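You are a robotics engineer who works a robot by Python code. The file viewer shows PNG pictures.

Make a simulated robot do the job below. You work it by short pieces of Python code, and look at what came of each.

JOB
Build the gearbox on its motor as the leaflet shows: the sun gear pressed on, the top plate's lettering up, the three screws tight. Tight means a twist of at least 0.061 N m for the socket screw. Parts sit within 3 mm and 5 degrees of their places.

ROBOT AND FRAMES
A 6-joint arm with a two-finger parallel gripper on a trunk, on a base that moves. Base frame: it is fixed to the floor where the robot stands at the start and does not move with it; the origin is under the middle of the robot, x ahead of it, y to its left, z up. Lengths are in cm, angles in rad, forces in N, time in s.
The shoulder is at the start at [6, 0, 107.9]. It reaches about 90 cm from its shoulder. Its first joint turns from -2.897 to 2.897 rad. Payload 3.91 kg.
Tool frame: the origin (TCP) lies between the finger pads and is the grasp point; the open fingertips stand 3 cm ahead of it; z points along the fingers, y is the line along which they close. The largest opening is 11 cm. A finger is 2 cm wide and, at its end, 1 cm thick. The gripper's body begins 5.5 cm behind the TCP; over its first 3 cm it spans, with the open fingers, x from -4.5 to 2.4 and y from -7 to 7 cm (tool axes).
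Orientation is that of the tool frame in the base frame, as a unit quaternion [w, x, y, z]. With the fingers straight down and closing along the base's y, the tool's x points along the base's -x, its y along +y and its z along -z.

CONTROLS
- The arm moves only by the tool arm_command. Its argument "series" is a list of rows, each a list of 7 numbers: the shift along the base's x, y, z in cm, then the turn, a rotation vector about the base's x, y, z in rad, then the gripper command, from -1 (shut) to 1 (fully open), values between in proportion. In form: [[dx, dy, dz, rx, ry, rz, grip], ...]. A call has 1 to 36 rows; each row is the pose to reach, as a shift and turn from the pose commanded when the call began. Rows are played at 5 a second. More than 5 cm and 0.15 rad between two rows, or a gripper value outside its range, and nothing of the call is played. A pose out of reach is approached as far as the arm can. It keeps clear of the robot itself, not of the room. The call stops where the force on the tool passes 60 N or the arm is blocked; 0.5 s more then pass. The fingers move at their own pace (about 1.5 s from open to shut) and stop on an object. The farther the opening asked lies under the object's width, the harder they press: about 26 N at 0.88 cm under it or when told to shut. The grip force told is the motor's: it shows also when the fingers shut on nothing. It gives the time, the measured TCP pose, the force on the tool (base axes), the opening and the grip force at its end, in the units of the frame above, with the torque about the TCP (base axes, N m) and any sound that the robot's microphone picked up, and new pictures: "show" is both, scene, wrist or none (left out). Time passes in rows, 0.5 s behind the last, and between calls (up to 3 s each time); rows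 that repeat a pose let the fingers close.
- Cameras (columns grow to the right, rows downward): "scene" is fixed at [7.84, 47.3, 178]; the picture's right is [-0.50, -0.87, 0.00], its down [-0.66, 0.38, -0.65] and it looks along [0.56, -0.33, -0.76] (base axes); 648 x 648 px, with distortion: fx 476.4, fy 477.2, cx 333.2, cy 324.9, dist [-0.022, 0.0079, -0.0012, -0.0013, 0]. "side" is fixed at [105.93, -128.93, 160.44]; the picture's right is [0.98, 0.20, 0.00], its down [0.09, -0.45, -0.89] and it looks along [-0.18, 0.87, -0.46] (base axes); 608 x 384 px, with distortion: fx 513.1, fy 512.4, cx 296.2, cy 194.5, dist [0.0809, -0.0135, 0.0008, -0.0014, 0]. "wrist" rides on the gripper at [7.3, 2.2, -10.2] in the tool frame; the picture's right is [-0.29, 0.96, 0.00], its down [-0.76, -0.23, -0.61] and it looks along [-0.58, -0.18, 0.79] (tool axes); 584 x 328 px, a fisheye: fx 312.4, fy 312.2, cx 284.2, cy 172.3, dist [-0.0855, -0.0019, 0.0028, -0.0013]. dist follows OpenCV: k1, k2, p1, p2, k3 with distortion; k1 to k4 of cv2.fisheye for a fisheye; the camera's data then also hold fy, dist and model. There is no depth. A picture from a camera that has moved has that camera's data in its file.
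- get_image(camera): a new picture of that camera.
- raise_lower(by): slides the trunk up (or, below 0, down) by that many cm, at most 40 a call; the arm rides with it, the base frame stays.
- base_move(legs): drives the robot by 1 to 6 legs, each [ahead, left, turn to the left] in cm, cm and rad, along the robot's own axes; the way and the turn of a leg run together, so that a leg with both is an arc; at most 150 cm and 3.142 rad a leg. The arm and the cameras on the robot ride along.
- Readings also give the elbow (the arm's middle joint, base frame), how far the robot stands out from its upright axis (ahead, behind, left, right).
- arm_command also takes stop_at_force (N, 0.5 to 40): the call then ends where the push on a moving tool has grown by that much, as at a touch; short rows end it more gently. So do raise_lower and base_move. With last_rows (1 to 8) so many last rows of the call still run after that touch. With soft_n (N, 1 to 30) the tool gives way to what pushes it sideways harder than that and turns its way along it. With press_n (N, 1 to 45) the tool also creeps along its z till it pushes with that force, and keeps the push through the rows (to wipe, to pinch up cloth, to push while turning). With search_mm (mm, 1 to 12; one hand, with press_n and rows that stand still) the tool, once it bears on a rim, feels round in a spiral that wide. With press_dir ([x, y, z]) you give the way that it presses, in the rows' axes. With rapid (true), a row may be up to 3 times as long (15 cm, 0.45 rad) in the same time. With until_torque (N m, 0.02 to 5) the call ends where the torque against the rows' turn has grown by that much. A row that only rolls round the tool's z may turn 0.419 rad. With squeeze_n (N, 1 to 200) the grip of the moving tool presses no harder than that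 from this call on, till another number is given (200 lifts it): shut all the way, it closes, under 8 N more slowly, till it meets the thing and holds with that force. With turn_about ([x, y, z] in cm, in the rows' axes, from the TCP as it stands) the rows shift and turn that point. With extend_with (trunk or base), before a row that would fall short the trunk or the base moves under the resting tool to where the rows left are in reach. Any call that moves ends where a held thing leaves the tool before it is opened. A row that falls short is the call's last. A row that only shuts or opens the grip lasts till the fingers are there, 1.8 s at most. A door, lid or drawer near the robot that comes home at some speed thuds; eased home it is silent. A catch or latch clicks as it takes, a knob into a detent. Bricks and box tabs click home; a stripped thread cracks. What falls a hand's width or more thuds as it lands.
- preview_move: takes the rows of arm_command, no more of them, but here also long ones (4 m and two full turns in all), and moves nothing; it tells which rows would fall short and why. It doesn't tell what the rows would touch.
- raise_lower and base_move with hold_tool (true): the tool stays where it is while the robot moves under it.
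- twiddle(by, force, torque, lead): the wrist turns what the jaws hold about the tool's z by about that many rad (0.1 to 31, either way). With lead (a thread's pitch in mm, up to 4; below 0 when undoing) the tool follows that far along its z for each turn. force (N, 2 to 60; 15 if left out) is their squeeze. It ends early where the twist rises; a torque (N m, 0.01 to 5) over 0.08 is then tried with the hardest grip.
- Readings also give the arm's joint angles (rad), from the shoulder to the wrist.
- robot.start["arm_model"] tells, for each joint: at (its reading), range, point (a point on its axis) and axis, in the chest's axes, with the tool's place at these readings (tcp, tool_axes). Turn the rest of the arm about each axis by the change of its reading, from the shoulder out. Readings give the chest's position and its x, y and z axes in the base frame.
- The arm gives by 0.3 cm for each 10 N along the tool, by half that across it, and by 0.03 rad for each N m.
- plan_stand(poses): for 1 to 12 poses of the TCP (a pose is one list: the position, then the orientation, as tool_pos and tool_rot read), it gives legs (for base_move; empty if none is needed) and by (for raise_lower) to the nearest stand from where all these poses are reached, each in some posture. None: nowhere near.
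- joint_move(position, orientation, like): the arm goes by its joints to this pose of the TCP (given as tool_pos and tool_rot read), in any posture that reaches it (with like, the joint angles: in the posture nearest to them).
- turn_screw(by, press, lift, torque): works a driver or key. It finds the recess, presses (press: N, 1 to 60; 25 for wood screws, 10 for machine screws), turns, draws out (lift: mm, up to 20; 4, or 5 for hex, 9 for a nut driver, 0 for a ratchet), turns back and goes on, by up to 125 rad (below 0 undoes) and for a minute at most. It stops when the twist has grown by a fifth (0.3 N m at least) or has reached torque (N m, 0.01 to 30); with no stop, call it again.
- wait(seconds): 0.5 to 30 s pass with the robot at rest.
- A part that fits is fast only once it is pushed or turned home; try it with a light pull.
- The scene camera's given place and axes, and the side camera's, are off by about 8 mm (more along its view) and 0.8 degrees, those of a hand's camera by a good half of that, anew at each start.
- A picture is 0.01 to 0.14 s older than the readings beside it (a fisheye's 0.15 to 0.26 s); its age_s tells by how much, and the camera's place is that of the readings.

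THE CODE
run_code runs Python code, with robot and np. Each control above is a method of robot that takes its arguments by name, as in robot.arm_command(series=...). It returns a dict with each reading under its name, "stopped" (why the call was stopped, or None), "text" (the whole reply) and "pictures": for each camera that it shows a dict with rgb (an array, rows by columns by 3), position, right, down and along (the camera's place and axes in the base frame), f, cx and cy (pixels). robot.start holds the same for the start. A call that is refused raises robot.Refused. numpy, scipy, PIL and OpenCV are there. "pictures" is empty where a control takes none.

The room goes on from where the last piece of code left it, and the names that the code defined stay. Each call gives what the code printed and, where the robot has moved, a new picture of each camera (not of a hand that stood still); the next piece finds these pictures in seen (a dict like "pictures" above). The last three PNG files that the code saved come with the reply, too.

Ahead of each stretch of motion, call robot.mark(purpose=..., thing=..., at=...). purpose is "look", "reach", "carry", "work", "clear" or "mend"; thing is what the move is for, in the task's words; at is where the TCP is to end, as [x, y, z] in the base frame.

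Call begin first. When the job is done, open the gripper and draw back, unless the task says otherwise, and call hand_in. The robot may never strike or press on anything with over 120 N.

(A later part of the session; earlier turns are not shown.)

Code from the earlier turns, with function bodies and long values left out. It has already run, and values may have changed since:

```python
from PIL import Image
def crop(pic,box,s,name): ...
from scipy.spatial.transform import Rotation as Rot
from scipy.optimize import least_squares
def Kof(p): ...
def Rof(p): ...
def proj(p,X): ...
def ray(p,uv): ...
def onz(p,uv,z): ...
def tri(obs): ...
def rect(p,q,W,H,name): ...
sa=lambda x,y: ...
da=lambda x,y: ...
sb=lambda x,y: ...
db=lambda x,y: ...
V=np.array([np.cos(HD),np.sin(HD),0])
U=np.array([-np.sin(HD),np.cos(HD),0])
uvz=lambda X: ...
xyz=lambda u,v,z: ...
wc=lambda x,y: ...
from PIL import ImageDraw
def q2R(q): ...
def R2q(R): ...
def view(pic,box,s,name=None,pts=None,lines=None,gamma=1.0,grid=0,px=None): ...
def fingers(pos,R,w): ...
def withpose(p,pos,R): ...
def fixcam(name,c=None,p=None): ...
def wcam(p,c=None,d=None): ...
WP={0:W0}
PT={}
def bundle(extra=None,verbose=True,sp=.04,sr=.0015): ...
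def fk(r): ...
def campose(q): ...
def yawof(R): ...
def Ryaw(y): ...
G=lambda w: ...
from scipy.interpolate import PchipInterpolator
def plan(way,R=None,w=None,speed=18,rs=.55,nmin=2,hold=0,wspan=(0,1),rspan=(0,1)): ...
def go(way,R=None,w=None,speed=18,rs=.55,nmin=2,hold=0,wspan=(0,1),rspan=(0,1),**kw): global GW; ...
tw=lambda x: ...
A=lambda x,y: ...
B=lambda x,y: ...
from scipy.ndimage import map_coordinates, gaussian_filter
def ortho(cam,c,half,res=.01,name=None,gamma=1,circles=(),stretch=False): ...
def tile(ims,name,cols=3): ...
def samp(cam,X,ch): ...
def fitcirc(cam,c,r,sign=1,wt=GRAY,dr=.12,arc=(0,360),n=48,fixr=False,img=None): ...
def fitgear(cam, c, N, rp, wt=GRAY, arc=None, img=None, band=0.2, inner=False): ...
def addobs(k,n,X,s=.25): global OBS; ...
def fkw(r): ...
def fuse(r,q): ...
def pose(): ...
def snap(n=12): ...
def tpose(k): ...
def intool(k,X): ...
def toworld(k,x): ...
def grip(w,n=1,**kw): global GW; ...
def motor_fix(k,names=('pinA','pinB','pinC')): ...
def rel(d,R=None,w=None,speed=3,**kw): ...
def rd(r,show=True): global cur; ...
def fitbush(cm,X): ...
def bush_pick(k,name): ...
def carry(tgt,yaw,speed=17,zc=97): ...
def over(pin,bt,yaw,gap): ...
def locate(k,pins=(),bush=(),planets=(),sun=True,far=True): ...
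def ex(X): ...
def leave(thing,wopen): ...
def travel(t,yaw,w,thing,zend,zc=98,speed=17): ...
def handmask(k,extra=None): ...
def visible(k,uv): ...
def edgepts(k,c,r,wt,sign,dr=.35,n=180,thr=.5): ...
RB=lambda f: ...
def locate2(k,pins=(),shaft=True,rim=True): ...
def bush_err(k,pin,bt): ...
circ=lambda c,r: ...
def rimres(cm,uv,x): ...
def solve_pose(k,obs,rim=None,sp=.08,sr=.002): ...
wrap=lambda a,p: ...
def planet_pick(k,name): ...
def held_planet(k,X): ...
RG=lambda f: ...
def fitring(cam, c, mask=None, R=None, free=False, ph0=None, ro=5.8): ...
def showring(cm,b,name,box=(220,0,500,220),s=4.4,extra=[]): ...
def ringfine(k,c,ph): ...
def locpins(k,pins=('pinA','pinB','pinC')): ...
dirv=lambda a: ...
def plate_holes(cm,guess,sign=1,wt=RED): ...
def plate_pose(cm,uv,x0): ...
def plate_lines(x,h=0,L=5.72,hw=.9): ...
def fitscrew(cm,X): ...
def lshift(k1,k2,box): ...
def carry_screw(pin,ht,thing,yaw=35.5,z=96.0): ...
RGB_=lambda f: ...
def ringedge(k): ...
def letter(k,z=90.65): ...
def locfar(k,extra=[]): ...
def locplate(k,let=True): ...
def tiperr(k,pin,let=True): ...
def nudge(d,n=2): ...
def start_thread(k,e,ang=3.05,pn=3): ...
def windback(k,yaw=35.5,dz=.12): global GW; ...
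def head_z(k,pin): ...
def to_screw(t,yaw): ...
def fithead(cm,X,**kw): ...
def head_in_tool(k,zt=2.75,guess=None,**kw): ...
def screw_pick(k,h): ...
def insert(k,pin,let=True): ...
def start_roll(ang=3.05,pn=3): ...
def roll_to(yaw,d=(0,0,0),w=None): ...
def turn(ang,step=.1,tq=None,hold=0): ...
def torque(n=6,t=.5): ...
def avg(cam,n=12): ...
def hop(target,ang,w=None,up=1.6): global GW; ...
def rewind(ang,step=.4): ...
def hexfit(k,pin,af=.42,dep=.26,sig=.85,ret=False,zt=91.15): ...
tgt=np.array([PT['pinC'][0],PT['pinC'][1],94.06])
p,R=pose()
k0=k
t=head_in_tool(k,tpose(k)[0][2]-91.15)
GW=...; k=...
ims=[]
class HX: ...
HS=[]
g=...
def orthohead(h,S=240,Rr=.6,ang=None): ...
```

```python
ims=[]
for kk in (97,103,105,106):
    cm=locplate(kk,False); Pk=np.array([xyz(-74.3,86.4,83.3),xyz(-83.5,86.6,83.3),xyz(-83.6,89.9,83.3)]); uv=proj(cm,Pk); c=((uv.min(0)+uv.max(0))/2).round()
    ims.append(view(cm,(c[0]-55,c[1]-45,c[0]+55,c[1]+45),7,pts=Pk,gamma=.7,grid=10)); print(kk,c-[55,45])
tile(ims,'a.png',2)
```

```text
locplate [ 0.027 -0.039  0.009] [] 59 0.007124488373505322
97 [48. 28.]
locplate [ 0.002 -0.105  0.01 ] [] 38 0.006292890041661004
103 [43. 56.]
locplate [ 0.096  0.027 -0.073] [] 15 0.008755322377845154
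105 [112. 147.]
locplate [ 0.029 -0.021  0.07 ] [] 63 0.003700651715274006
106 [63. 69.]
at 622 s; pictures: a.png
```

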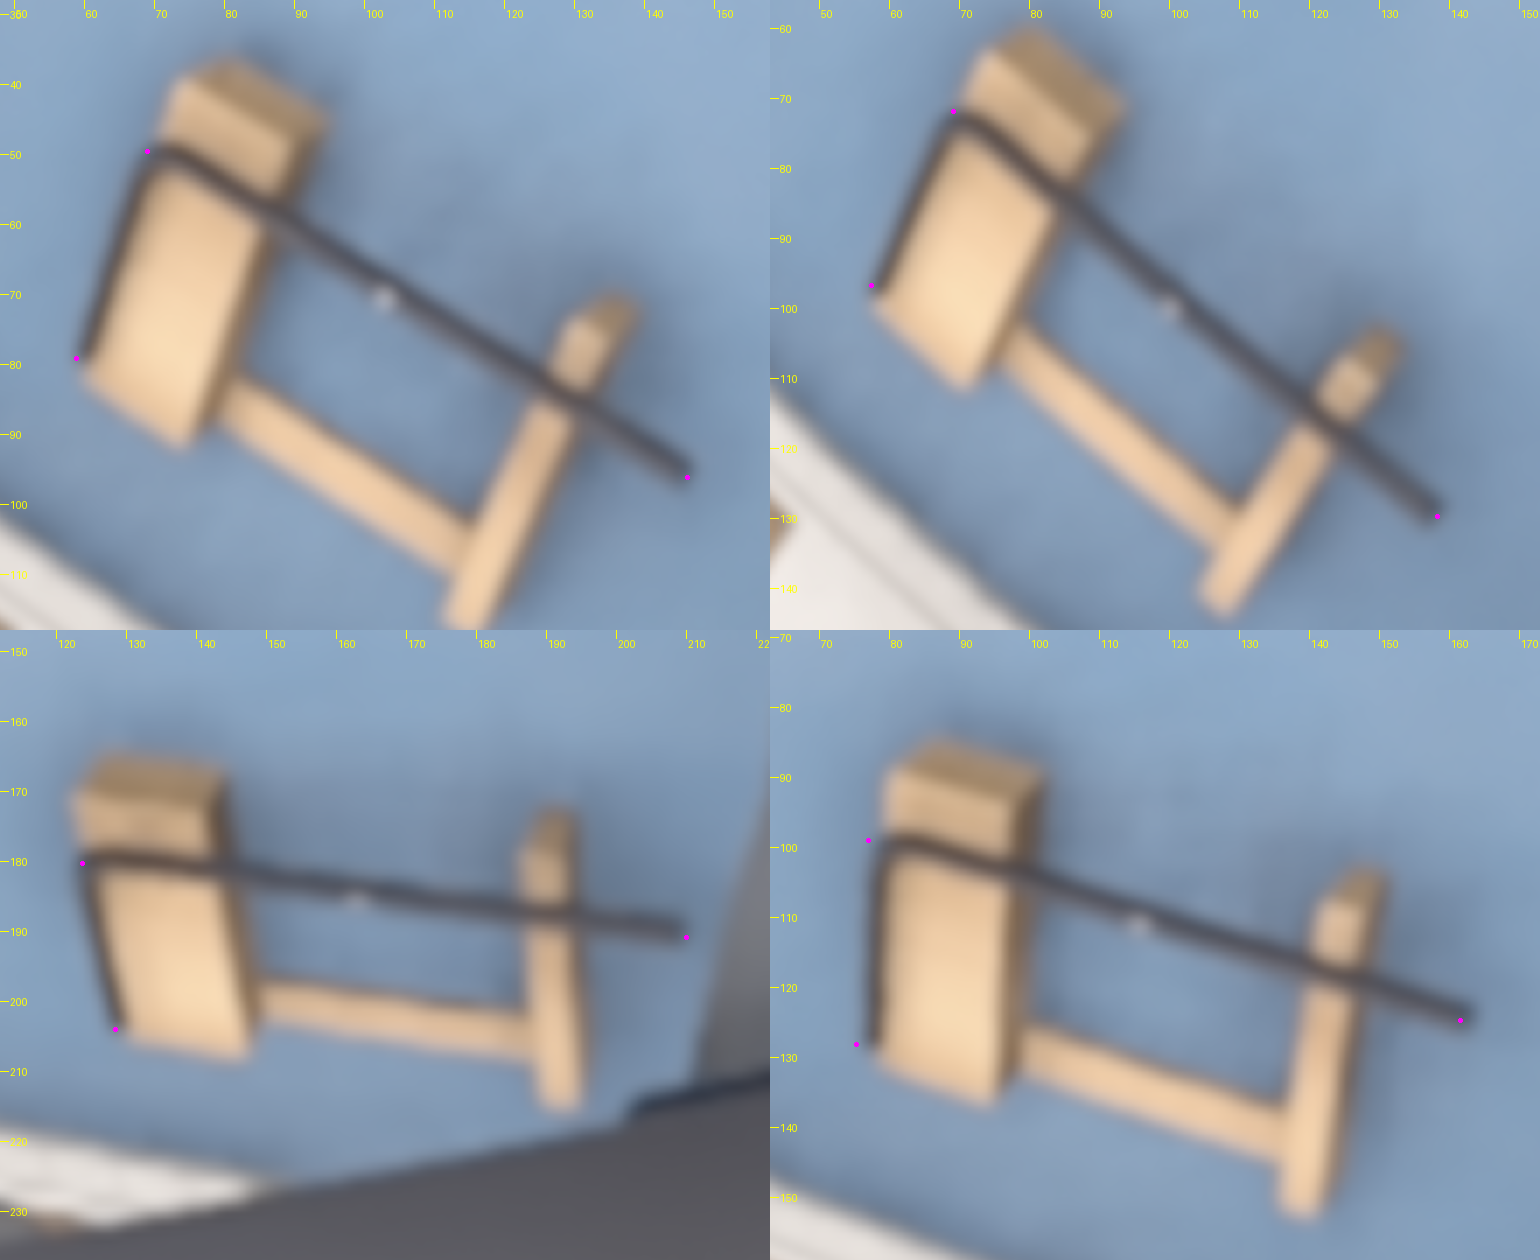

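```python
def ik(p,R,q0):
    idx=[0,1,3,4,5,6]
    def res(x):
        q=np.zeros(7); q[idx]=x; rr=dict(cur); rr['joint angles']=q; a,Ra=fkw(rr)
        return np.r_[(a-p)/30,(Ra*R.inv()).as_rotvec()]
    s=least_squares(res,np.array(q0)[idx]); q=np.zeros(7); q[idx]=s.x; return q
def Rhor(h):
    h=np.radians(h); z=np.array([np.cos(h),np.sin(h),0]); y=np.array([0,0,1.]); return Rot.from_matrix(np.c_[np.cross(y,z),y,z])
q=np.array(cur['joint angles']); p,R=pose(); pk=xyz(-80,86.5,85.8)
for t in np.linspace(0,1,8): q=ik(p+(pk-p)*t,Ryaw(-47+171.5*t),q)
print('pick',q); qk=q
for h in (110,):
    R1=Rhor(h); p1=np.r_[PT['pinB'][:2],92]-R1.apply([3.4,-3.3,2.5]); R0=Ryaw(124.5); rv=(R1*R0.inv()).as_rotvec(); print(np.degrees(np.linalg.norm(rv)),p1); q=qk
    for t in np.linspace(0,1,9):
        Rt=Rot.from_rotvec(rv*t)*R0; pt=pk+(p1-pk)*t+[0,0,10*np.sin(np.pi*t**.6)]; q=ik(pt,Rt,q); print('%.2f'%t,q,uvz(pt),'wrist',uvz(pt+Rt.apply([0,0,-20.5])),'cam',uvz(pt+Rt.apply([9,2.7,-12])))
    for hh in (130,110,90,70,50,30,10):
        R1=Rhor(hh); p1=np.r_[PT['pinC'][:2],91]-R1.apply([3.4,-3.3,2.5]); q=ik(p1,R1,q); print(hh,q,uvz(p1+R1.apply([0,0,-20.5])))
```

```text
pick [ 0.665  1.18   0.     0.873  0.     1.088 -2.235]
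128.69613445594467 [104.38  -14.911  95.3  ]
0.00 [ 0.665  1.18   0.     0.873  0.     1.088 -2.235] [-80.   86.5  85.8] wrist [-80.   86.5 106.3] cam [-88.962  83.676  97.8  ]
0.12 [ 0.689  1.135  0.     0.683  0.067  1.533 -2.094] [-79.06   85.26   94.834] wrist [-82.855  87.627 114.84 ] cam [-89.518  82.244 105.503]
0.25 [ 0.721  1.202  0.     0.498  0.16   1.85  -1.924] [-78.12   84.02   97.969] wrist [-85.883  87.944 116.532] cam [-89.751  80.389 107.124]
0.38 [ 0.759  1.284  0.     0.364  0.292  2.083 -1.721] [-77.18   82.78   99.213] wrist [-88.772  87.33  115.496] cam [-89.57   78.159 106.79 ]
0.50 [ 0.801  1.346  0.     0.323  0.459  2.22  -1.49 ] [-76.24   81.54   99.317] wrist [-91.223  85.735 112.663] cam [-88.915  75.63  105.376]
0.62 [ 0.846  1.374  0.     0.385  0.636  2.265 -1.269] [-75.299  80.3    98.713] wrist [-92.971  83.187 108.695] cam [-87.763  72.905 103.432]
0.75 [ 0.893  1.38   0.     0.517  0.797  2.249 -1.081] [-74.359  79.06   97.702] wrist [-93.803  79.789 104.155] cam [-86.132  70.099 101.364]
0.88 [ 0.942  1.376  0.     0.682  0.938  2.199 -0.929] [-73.419  77.82   96.508] wrist [-93.583  75.71   99.545] cam [-84.075  67.335  99.479]
1.00 [ 0.991  1.367  0.     0.862  1.064  2.132 -0.807] [-72.479  76.579  95.3  ] wrist [-92.253  71.172  95.3  ] cam [-81.68   64.733  98.   ]
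130 [ 0.827  1.397  0.     0.828  0.894  2.255 -0.904] [-86.622  79.209  94.3  ]
110 [ 0.941  1.3    0.     1.073  1.038  2.028 -0.929] [-87.061  71.147  94.3  ]
90 [ 1.042  1.204  0.     1.34   1.201  1.812 -1.018] [-84.715  63.42   94.3  ]
70 [ 1.118  1.124  0.     1.611  1.418  1.637 -1.169] [-79.869  56.962  94.3  ]
50 [ 1.151  1.075  0.     1.873  1.718  1.542 -1.38 ] [-73.106  52.55   94.3  ]
30 [ 1.097  1.079  0.     2.107  2.124  1.595 -1.609] [-65.242  50.718  94.3  ]
10 [ 0.872  1.139  0.     2.273  2.683  1.815 -1.689] [-57.225  51.686  94.3  ]
at 622 s; pictures: none, as the robot has not moved
```

```python
p,R=pose(); tgt=xyz(-80.0,86.5,87.8)
robot.mark(purpose='reach',thing='hex key for the socket screws',at=[float(x) for x in xyz(-80,86.5,85.75)])
r=go([p+[0,0,2.0],xyz(-69,77,97.3),xyz(-77.5,84,95.5),xyz(-80,86.5,91),tgt],124.5,1.5,speed=10,rs=.56,rspan=(0,1))
k=snap(); cm=wcam(WP[k]); Pk=np.array([xyz(-74.3,86.4,83.3),xyz(-83.4,86.6,83.3),xyz(-83.45,89.9,83.3)])
view(cm,(170,0,400,210),6,'a.png',pts=Pk,gamma=.6,grid=10)
```

```text
t 629.6 pos [116.87, -15.4, 87.54] yaw 124.31 tilt [-0.048  0.155] F [0.7, -0.1, -0.6] M [-0.01, 0.0, 0.01] w 1.4 g 0.0 q6 -2.231 stop None
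snap 110 tcp [116.891 -15.382  87.667] yaw 124.19 tilt [0.041 0.062]
at 630 s; pictures: scene, wrist, side, a.png
```

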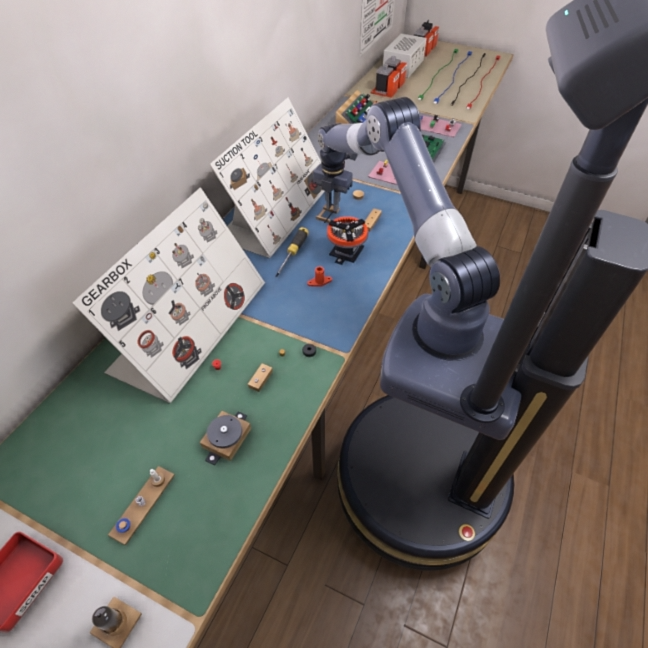

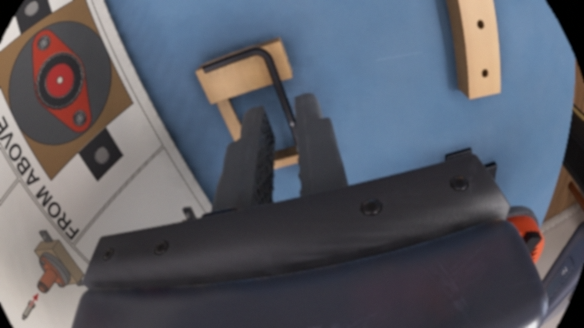

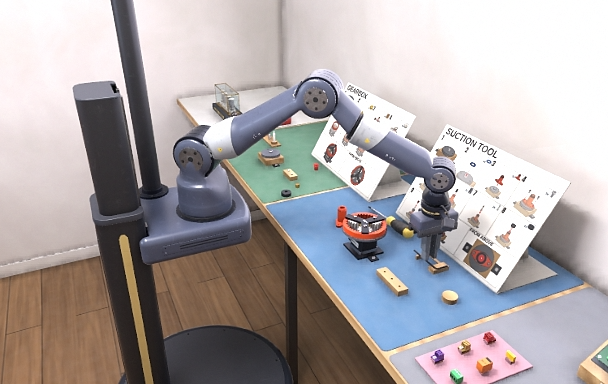

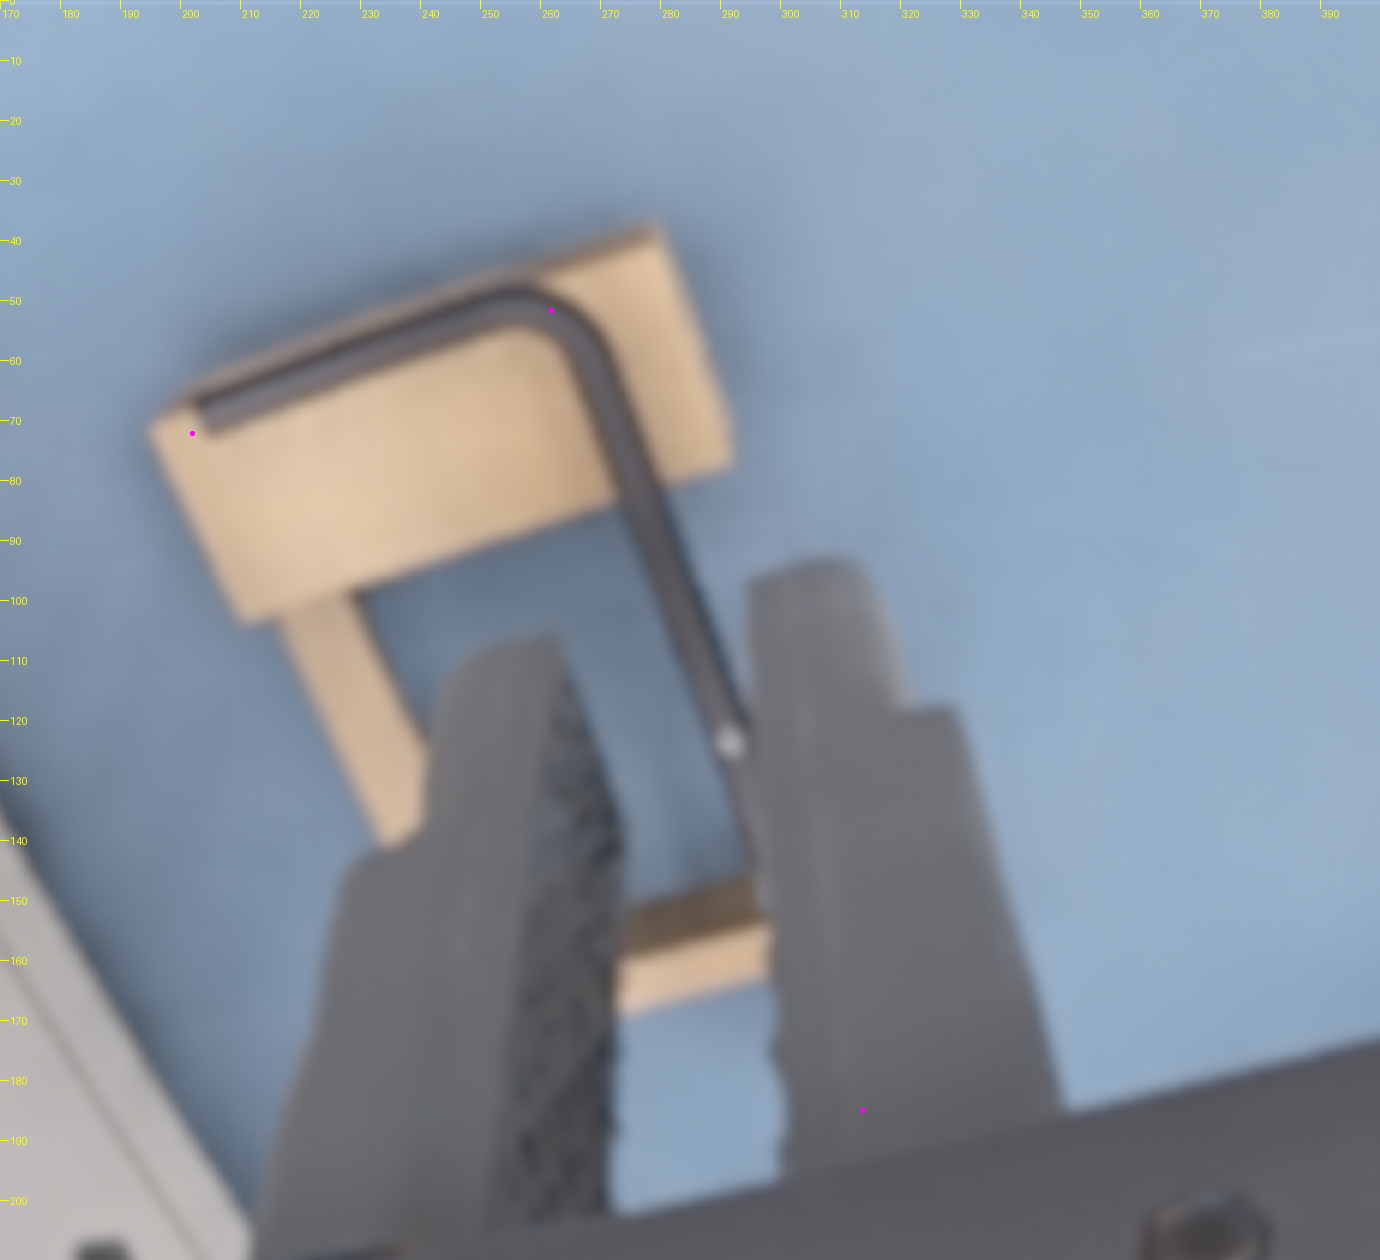

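```python
W=lambda kk:wcam(WP[kk])
X,e=tri([(W(110),(291.7,123.7)),(W(97),(102.9,70.6)),(W(103),(100.3,100)),(W(105),(163,185.4)),(W(106),(115.6,110.9))]); print('label',uvz(X),e)
X,e=tri([(W(110),(203.8,69.6)),(W(97),(60.6,79)),(W(103),(58.5,97.5)),(W(105),(129,204)),(W(106),(77.7,129))]); print('short tip',uvz(X),e)
X,e=tri([(W(110),(293,78)),(W(97),(89,48.5)),(W(103),(89.2,74.5)),(W(105),(141.2,172)),(W(106),(97.5,93))]); print('bar corner',uvz(X),e)
X,e=tri([(W(110),(210,104.5)),(W(97),(74.5,92.8)),(W(103),(71,112.5)),(W(105),(147,208.5)),(W(106),(94.5,137))]); print('bar corner',uvz(X),e)
for uv in ((268.5,60),(276.3,82),(288.5,115),(203.8,69.6),(228,59.7),(250,52),(274,83.5),(285,156.5)): print(uv,uvz(onz(W(110),uv,83.35)))
ortho(W(110),xyz(-82,87.8,83.35),3.5,.007,'a.png',gamma=.6)
```

```text
label [-78.977  86.464  83.385] [array([-0.5,  0.6]), array([0.4, 0.1]), array([ 0.2, -0.7]), array([0.4, 0.4]), array([-0.8, -0.2])]
short tip [-83.465  89.892  83.216] [array([-1.3,  1.8]), array([-0.3,  0.4]), array([ 0.3, -0.4]), array([ 0.8, -0.3]), array([-1., -1.])]
bar corner [-81.42   85.598  82.911] [array([-0.1, -0.5]), array([ 1. , -0.4]), array([0.1, 0.1]), array([0.2, 0.6]), array([-0.9, -0. ])]
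bar corner [-81.388  90.447  82.958] [array([-0.4,  0.7]), array([-0.2, -0.1]), array([ 0.3, -0.8]), array([1.1, 0.1]), array([-1. ,  0.1])]
(268.5, 60) [-82.881  86.429  83.35 ]
(276.3, 82) [-81.6    86.447  83.35 ]
(288.5, 115) [-79.556  86.437  83.35 ]
(203.8, 69.6) [-83.563  89.74   83.35 ]
(228, 59.7) [-83.599  88.344  83.35 ]
(250, 52) [-83.598  87.154  83.35 ]
(274, 83.5) [-81.557  86.585  83.35 ]
(285, 156.5) [-77.001  87.456  83.35 ]
at 630 s; pictures: a.png
```

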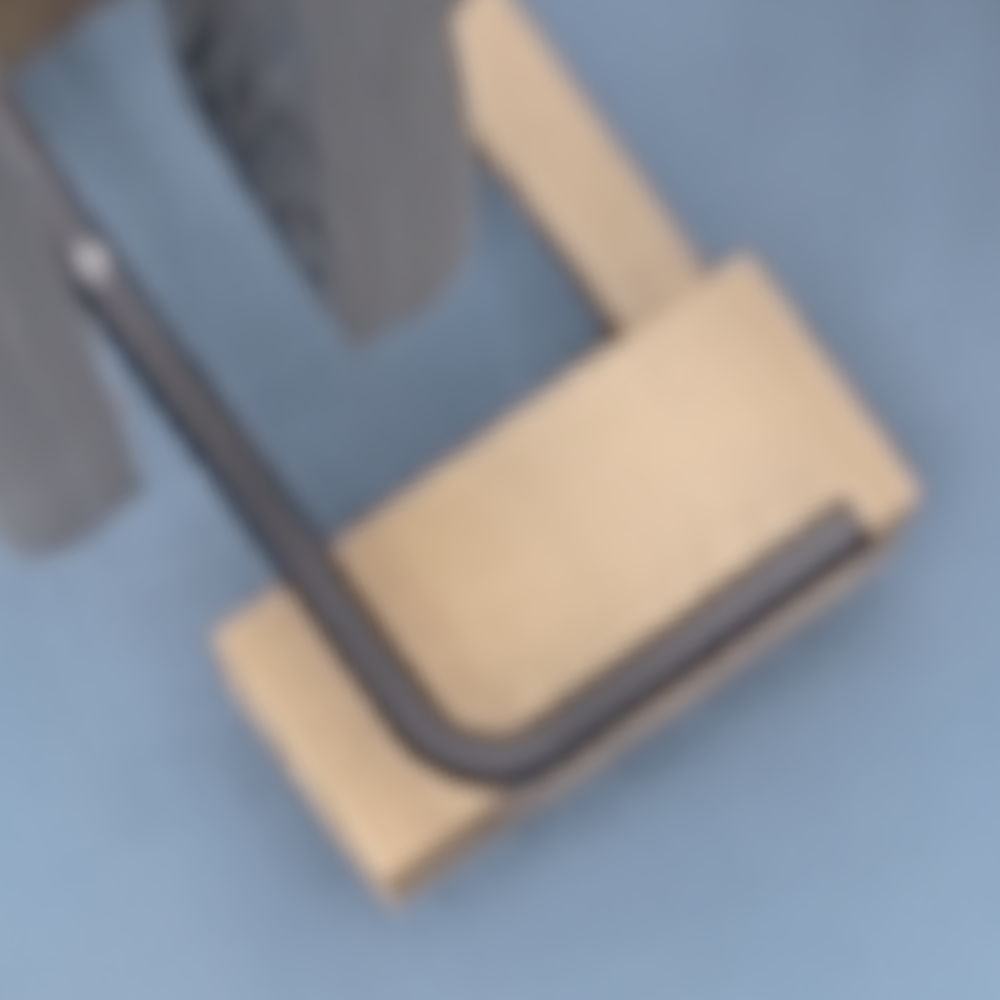

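```python
def prof(t,a=.23):
    t=np.clip(t,0,1); vm=1/(1-a)
    return float(np.where(t<a,vm*t*t/2/a,np.where(t>1-a,1-vm*(1-t)**2/2/a,vm*(t-a/2))))
def rowsof(poses,w):
    p0,R0=pose(); return [[float(x) for x in (*(p-p0),*(R*R0.inv()).as_rotvec(),G(w))] for p,R in poses]
KP=xyz(-80.0,86.46,83.2); s30,c30=np.sin(np.pi/6),np.cos(np.pi/6); zt=s30*V+[0,0,-c30]; xt=-U
RK=Rot.from_matrix(np.c_[xt,np.cross(zt,xt),zt])
p0,R0=pose(); k0_=R0.inv().apply(KP-p0); k1_=np.array([0,.12,2.72]); rv=(RK*R0.inv()).as_rotvec(); print(k0_,np.degrees(rv))
ps=[]
for i in range(1,11):
    a=prof(i/7); b=prof(i/10); Ri=Rot.from_rotvec(rv*a)*R0; ps.append((KP-Ri.apply(k0_+(k1_-k0_)*b),Ri))
robot.mark(purpose='reach',thing='hex key for the socket screws',at=[float(x) for x in ps[-1][0]])
r=rd(robot.arm_command(series=rowsof(ps,GW),stop_at_force=3))
k=snap(); cm=W(k); print('key in tool',intool(k,KP))
KL=np.array([xyz(-74.3,86.46,83.2),xyz(-83.57,86.46,83.2),xyz(-83.57,89.8,83.2)])
view(cm,(170,0,400,210),6,'a.png',lines=[KL],gamma=.6,grid=10)
```

```text
[-0.088  0.066  4.467] [ 17.036 -24.611   1.069]
t 631.9 pos [115.59, -15.98, 85.67] yaw 125.40 tilt [23.661 16.446] F [0.3, 0.4, -0.3] M [0.01, 0.01, -0.01] w 1.4 g 0.1 q6 -2.997 stop None
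snap 111 tcp [115.594 -16.019  85.687] yaw 125.43 tilt [23.622 16.554]
key in tool [0.131 0.071 2.838]
at 632 s; pictures: scene, wrist, side, a.png
```

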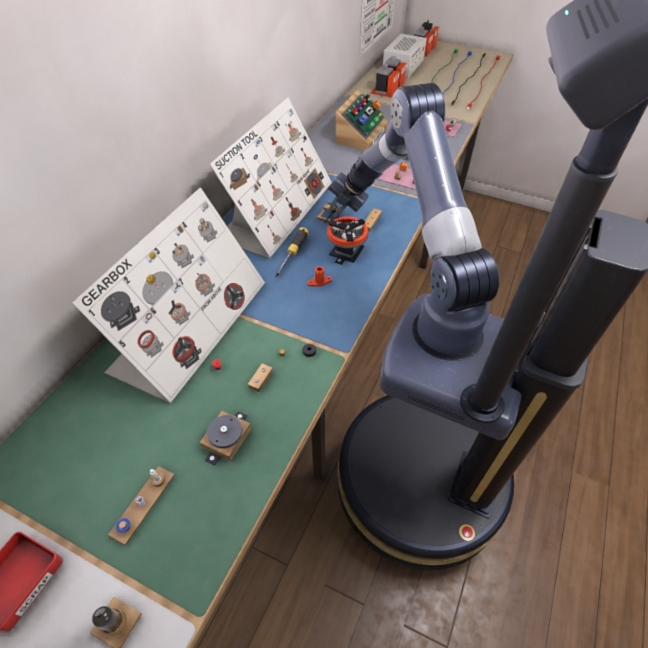

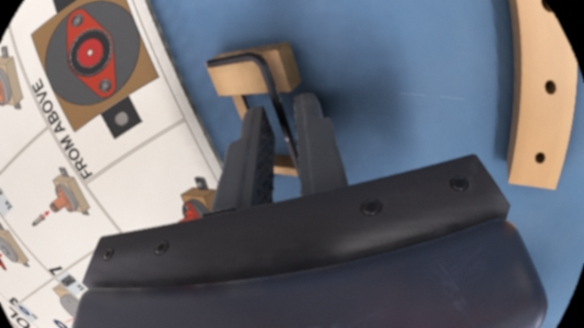

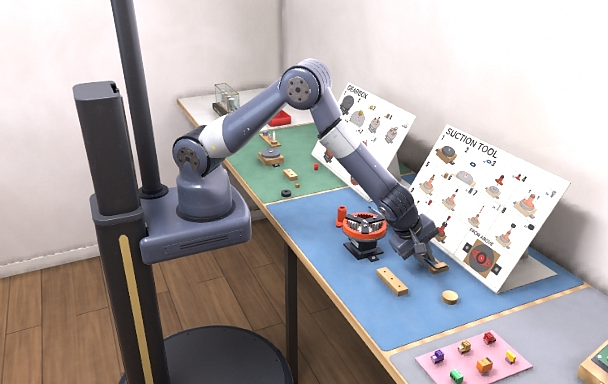

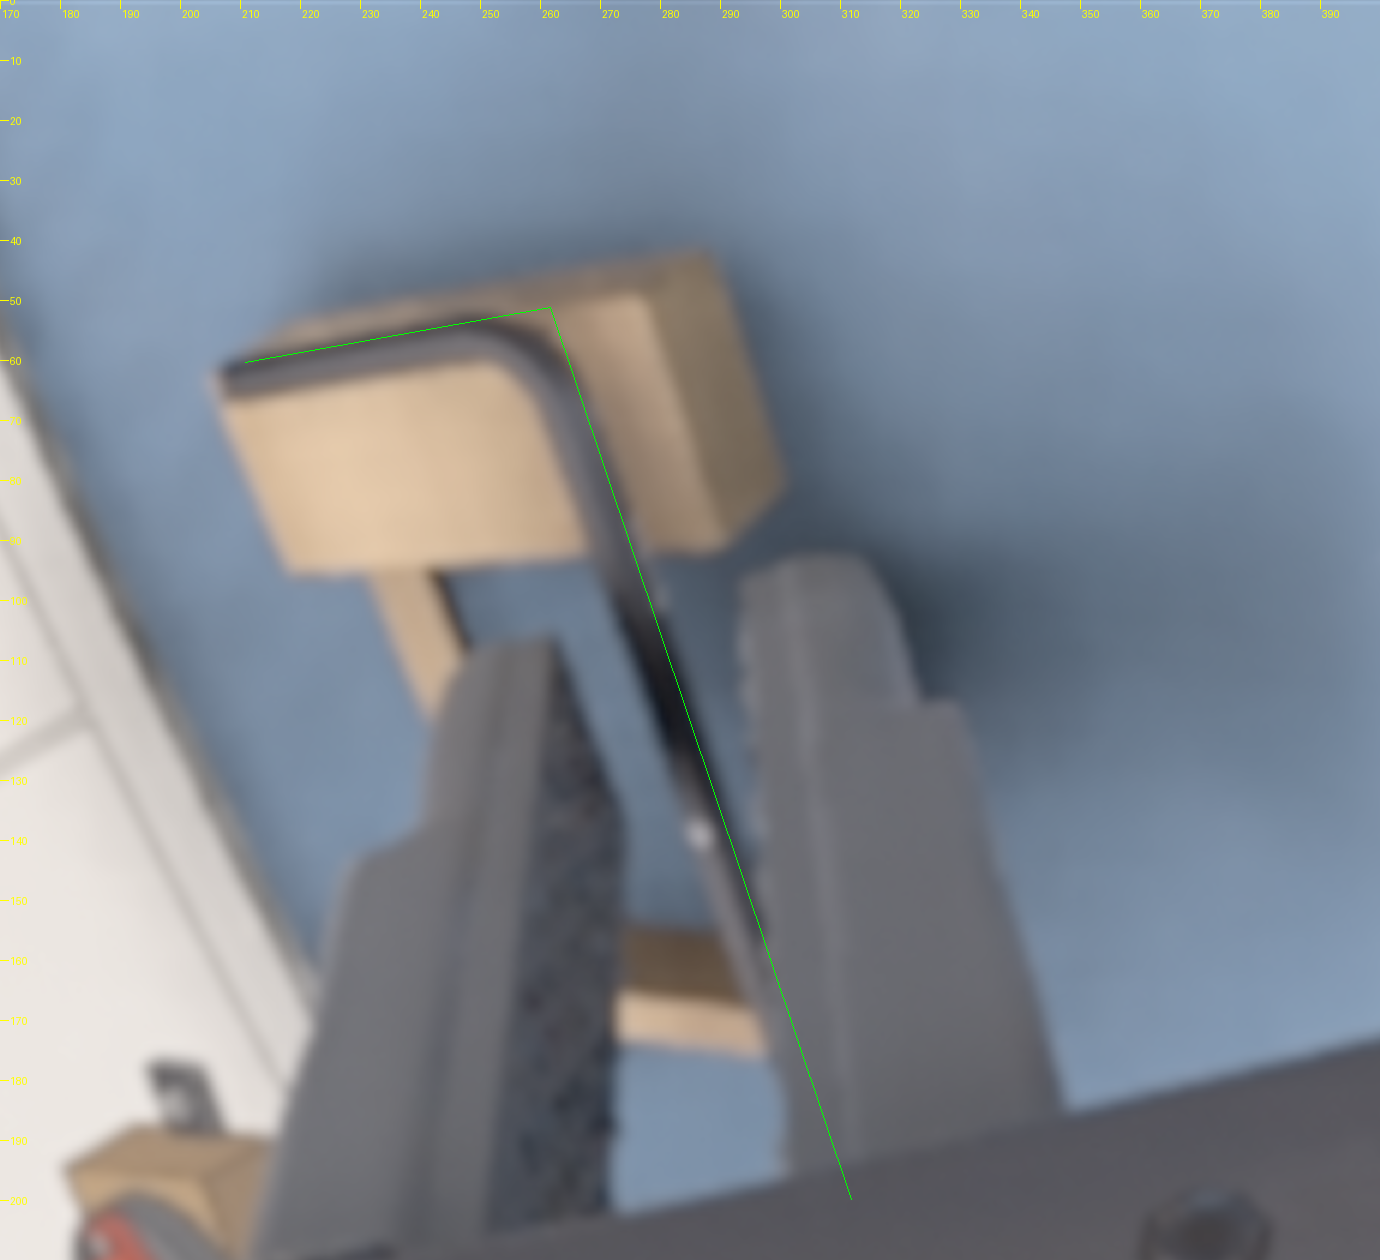

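```python
OB={110:dict(a=(280.3,39.5),b=(293,78),c=(210,104.5),d=(194.3,71),L=(291.7,123.7),T=(203.8,69.6)),
    111:dict(a=(277,48.8),b=(289.8,92.2),c=(217.8,96),d=(203.5,63),e=(289,41.5),f=(301.5,81.5),L=(286.7,138.8),T=(207.5,64)),
    97:dict(L=(102.9,70.6),b=(89,48.5),c=(74.5,92.8)),103:dict(L=(100.3,100),b=(89.2,74.5),c=(71,112.5)),105:dict(L=(163,185.4),b=(141.2,172),c=(147,208.5))}
def mdl(x):
    u0,u1,v0,v1,zt,uL,vL,uT,vT=x[:9]
    return dict(a=xyz(u0,v0,zt),b=xyz(u1,v0,zt),c=xyz(u1,v1,zt),d=xyz(u0,v1,zt),e=xyz(u0,v0,82),f=xyz(u1,v0,82),L=xyz(uL,vL,zt+.4),T=xyz(uT,vT,zt+.2))
def res(x):
    m=mdl(x); o=[]
    for j,(kk,ob) in enumerate(OB.items()):
        d=x[9+6*j:15+6*j]; c=wcam(WP[kk],None,d); o+=[(proj(c,m[n])[0]-uv)/.5 for n,uv in ob.items()]+[d[:3]/.09,d[3:]/.003]
    return np.concatenate(o)
s=least_squares(res,np.r_[-83.6,-81.4,85.6,90.4,83,-79,86.46,-83.5,89.8,np.zeros(30)]); print(s.x[:9],s.x[9:12],s.x[15:18],np.sqrt(np.mean(s.fun**2)))
WP[110]['d']=s.x[9:15]; WP[111]['d']=s.x[15:21]; KM=s.x[:9]
print('key in tool',intool(111,xyz(-80,KM[6],KM[4]+.2)),'bend',intool(111,xyz(KM[7],KM[6],KM[4]+.2)),'lower finger corner z',toworld(111,[0,1.6,3.2])[2],'bar edge',intool(111,xyz(KM[1],KM[6],KM[4])))
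print(intool(111,xyz(-75,KM[6],KM[4]+.2)))
```

```text
[-83.547 -81.374  85.577  90.383  83.104 -78.948  86.425 -83.462  89.821] [-0.039  0.075  0.064] [-0.083 -0.065 -0.036] 0.6861829579677318
key in tool [ 0.125 -0.062  2.752] bend [ 3.588 -0.054  2.762] lower finger corner z 82.08036560671201 bar edge [1.499 0.042 2.929]
[-4.875 -0.074  2.739]
at 632 s; pictures: none, as the robot has not moved
```

```python
p,R=pose(); d=R.apply([0,-.12,.14]); d=[float(x) for x in d]
r=rd(robot.arm_command(series=[[*d,0,0,0,G(1.4)],[*d,0,0,0,-1]],squeeze_n=200)); GW=0
k=snap(); cm=W(k); KPICK=(WP[k]['tp'].copy(),WP[k]['tR'])
KL=np.array([xyz(-74.3,KM[6],83.3),xyz(KM[7],KM[6],83.3),xyz(KM[7],KM[8],83.3)]); print([intool(k,x) for x in KL])
view(cm,(170,0,400,210),6,'a.png',lines=[KL],gamma=.6,grid=10); print(r['joint angles'])
```

```text
t 632.6 pos [115.76, -16.01, 85.66] yaw 125.42 tilt [23.568 16.5  ] F [0.3, 0.0, 0.7] M [-0.02, -0.07, 0.03] w 0.35 g 26.2 q6 -2.99 stop None
snap 112 tcp [115.735 -15.93   85.65 ] yaw 125.42 tilt [23.583 16.527]
[array([-5.577,  0.151,  2.605]), array([3.585, 0.187, 2.627]), array([ 3.592, -2.749,  4.333])]
[0.801, 1.045, 0.0, 1.286, 0.756, 0.559, -2.99]
at 633 s; pictures: scene, wrist, side, a.png
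```

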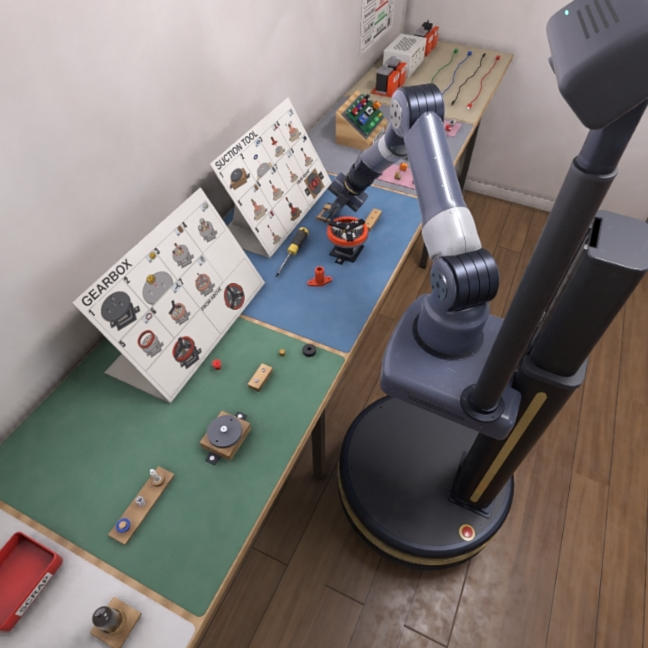

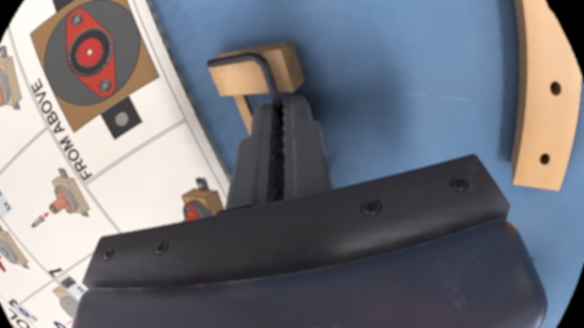

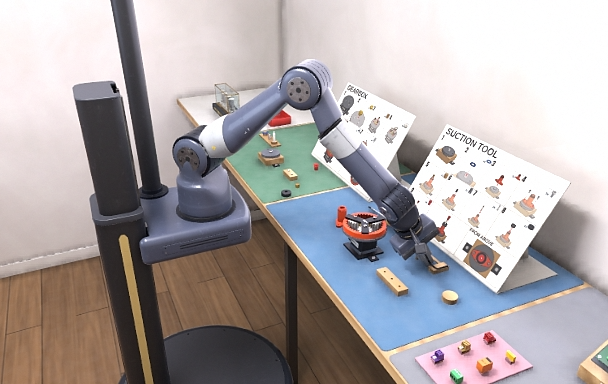

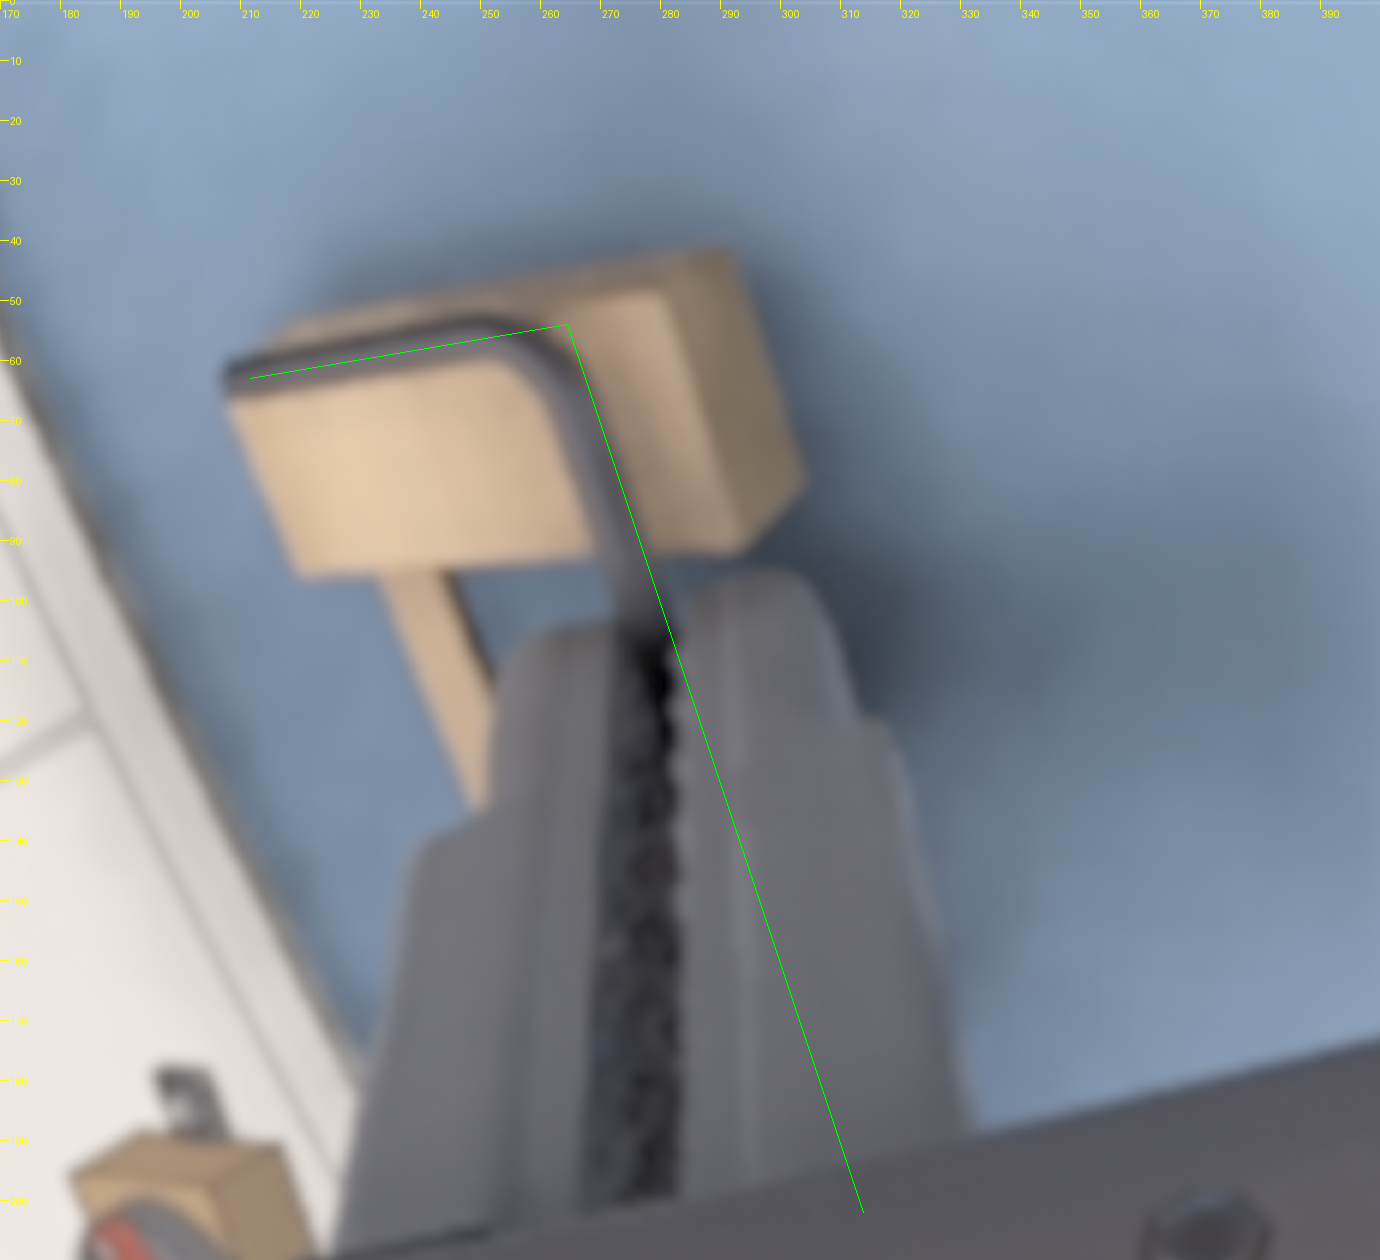

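```python
def Rw(h,pit=30):
    h=np.radians(h); a=np.radians(pit); H=np.array([np.cos(h),np.sin(h),0]); Z=np.array([0,0,1.]); z=np.cos(a)*H-np.sin(a)*Z; y=np.cos(a)*Z+np.sin(a)*H
    return Rot.from_matrix(np.c_[np.cross(y,z),y,z])
TIP=np.array([3.6,-2.92,4.32]); p0,R0=pose(); q0=np.array(cur['joint angles'])
def carrypath(h,tipend,n=36):
    p0,R0=pose(); t0=p0+R0.apply(TIP); R1=Rw(h); rv=(R1*R0.inv()).as_rotvec(); p1=tipend-R1.apply(TIP)
    Pp=np.array([p0,p0+[0,0,4],p0+(p1-p0)*[.35,.35,0]+[0,0,11.5],p1+(p0-p1)*[.12,.12,0]+[0,0,1.6],p1]); s=np.r_[0,np.cumsum(np.linalg.norm(np.diff(Pp,axis=0),axis=1))]; f=PchipInterpolator(s,Pp)
    return [(f(prof(i/n)*s[-1]),Rot.from_rotvec(rv*prof((i/n-.1)/.9))*R0) for i in range(1,n+1)]
ps=carrypath(97,np.r_[PT['pinB'][:2],91.95],30); q=q0
for i,(p,R) in enumerate(ps):
    q=ik(p,R,q)
    if i%3==2: print(i,q,uvz(p),'tip',uvz(p+R.apply(TIP)),'long',uvz(p+R.apply([-5.7,0,2.6])),'wrist',uvz(p+R.apply([0,0,-20.5])))
for pin in ('pinB','pinA','pinC'):
    qq=q
    for hh in (125,100,75,50,25):
        R1=Rw(hh); qq=ik(np.r_[PT[pin][:2],91]-R1.apply(TIP),R1,qq); print(pin,hh,qq)
print(robot.preview_move(series=rowsof(ps,0))['text'])
```

```text
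2 [ 0.801  1.033  0.     1.288  0.744  0.567 -2.976] [-79.871  85.259  86.26 ] tip [-83.469  89.962  84.007] long [-74.177  86.553  83.989] wrist [-79.822  74.956 103.982]
5 [ 0.799  1.005  0.     1.262  0.646  0.636 -2.798] [-79.871  85.259  88.054] tip [-83.586  89.684  85.452] long [-74.137  86.795  86.049] wrist [-80.253  75.529 106.094]
8 [ 0.797  0.988  0.     1.166  0.497  0.831 -2.422] [-79.817  85.188  90.654] tip [-83.672  88.685  87.04 ] long [-74.132  87.504  89.402] wrist [-81.761  77.074 109.379]
11 [ 0.809  0.989  0.     1.051  0.439  1.094 -2.048] [-79.24   84.427  93.548] tip [-82.766  86.508  88.712] long [-74.023  87.873  93.148] wrist [-83.843  78.131 112.506]
14 [ 0.834  0.996  0.     0.972  0.462  1.323 -1.74 ] [-78.265  83.141  96.047] tip [-80.896  83.8    90.32 ] long [-73.927  87.659  96.196] wrist [-85.826  77.998 114.394]
17 [ 0.868  1.015  0.     0.939  0.532  1.488 -1.465] [-77.151  81.673  97.322] tip [-78.429  81.074  91.145] long [-74.001  87.078  97.651] wrist [-87.614  76.879 114.287]
20 [ 0.912  1.008  0.     0.999  0.627  1.579 -1.224] [-75.479  79.468  97.954] tip [-75.106  77.928  91.819] long [-73.681  85.468  98.072] wrist [-88.441  74.178 112.929]
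23 [ 0.963  0.994  0.     1.1    0.734  1.624 -1.   ] [-73.838  77.303  98.237] tip [-71.715  75.249  92.631] long [-73.394  83.536  97.777] wrist [-88.598  70.732 110.854]
26 [ 0.998  1.014  0.     1.163  0.818  1.628 -0.849] [-73.096  76.325  97.246] tip [-69.759  74.201  92.295] long [-73.546  82.482  96.177] wrist [-88.597  68.416 108.081]
29 [ 1.009  1.025  0.     1.184  0.847  1.623 -0.804] [-72.886  76.048  96.639] tip [-69.171  73.959  91.95 ] long [-73.605  82.134  95.339] wrist [-88.518  67.633 106.889]
pinB 125 [ 0.877  1.189  0.     0.866  0.628  1.939 -0.927]
pinB 100 [ 0.996  1.06   0.     1.146  0.822  1.649 -0.823]
pinB 75 [ 1.088  0.92   0.     1.461  1.051  1.339 -0.808]
pinB 50 [ 1.129  0.787  0.     1.776  1.398  1.048 -0.901]
pinB 25 [ 1.069  0.682  0.     2.059  1.986  0.837 -1.146]
pinA 125 [ 0.794  1.216  0.     0.807  0.695  1.919 -0.843]
pinA 100 [ 0.903  1.069  0.     1.126  0.88   1.599 -0.765]
pinA 75 [ 0.98   0.919  0.     1.461  1.119  1.273 -0.773]
pinA 50 [ 0.997  0.784  0.     1.782  1.505  0.976 -0.895]
pinA 25 [ 0.902  0.684  0.     2.052  2.166  0.778 -1.184]
pinC 125 [ 0.82   1.092  0.     1.075  0.649  1.82  -0.956]
pinC 100 [ 0.943  0.974  0.     1.337  0.855  1.548 -0.873]
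pinC 75 [ 1.035  0.846  0.     1.633  1.111  1.262 -0.882]
pinC 50 [ 1.068  0.726  0.     1.933  1.507  1.006 -1.008]
pinC 25 [ 0.978  0.639  0.     2.199  2.161  0.857 -1.281]
every row is in reach
at 633 s; pictures: scene, wrist, side
```

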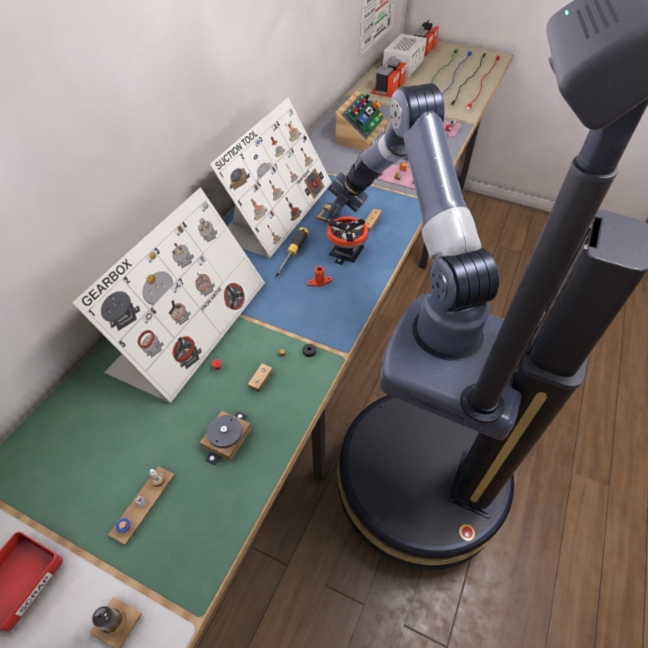

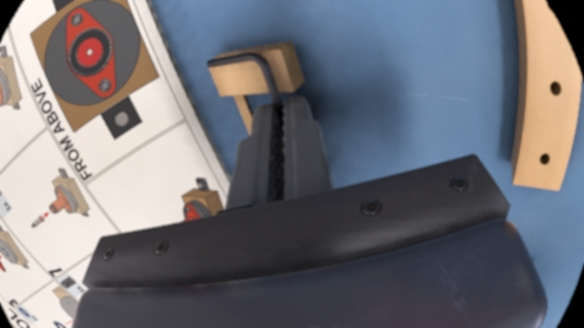

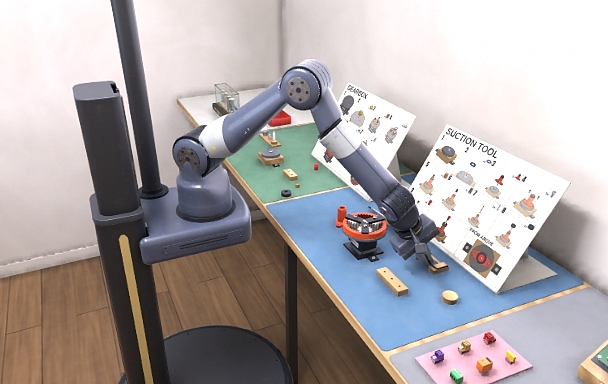

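```python
BODY=np.array([[x,y,z] for x in (-4.5,2.4) for y in (-7,0,7) for z in (-5.5,-8.5)]+[[9,3,-11],[-5.7,0,2.6],TIP,[1,-1.2,3.2],[-1,1.2,3.2]])
def clearance(ps):
    o=[]
    for p,R in ps:
        X=p+R.apply(BODY); o.append(np.maximum(np.linalg.norm(X[:,:2]-PT['shaft'][:2],axis=1)-6.8,X[:,2]-91.15).min())
    return np.round(o,1)
c_=clearance(ps); print(c_); assert c_.min()>.5
robot.mark(purpose='carry',thing='hex key to the second screw',at=[float(x) for x in ps[-1][0]])
r=rd(robot.arm_command(series=rowsof(ps,0)))
k=snap(); cm=locplate(k,False)
KT=np.array([[-5.6,0,2.62],[3.6,0,2.62],TIP])
def keylines(k): return [np.array([toworld(k,x) for x in KT])]+[circ(np.r_[PT[n][:2],91.15],.42) for n in ('pinA','pinB','pinC')]
view(cm,(130,0,330,150),7,'a.png',lines=keylines(k),gamma=.6,grid=10)
```

```text
[2.  2.  2.  2.  1.9 1.7 1.5 1.3 2.9 4.6 6.  5.6 6.7 6.1 5.5 4.9 4.3 4.4 4.4 3.3 2.1 0.9 1.2 1.5 1.6 1.4 1.1 0.9 0.8 0.8]
t 638.9 pos [104.26, -15.53, 96.57] yaw 6.92 tilt [-5.893 49.114] F [0.3, -0.4, 0.3] M [0.0, 0.01, 0.02] w 0.33 g 26.0 q6 -0.805 stop None
snap 113 tcp [104.293 -15.599  96.583] yaw 6.95 tilt [-5.916 49.148]
locplate [ 0.14  -0.121 -0.107] [] 31 0.008799691967668721
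at 639 s; pictures: scene, wrist, side, a.png
```

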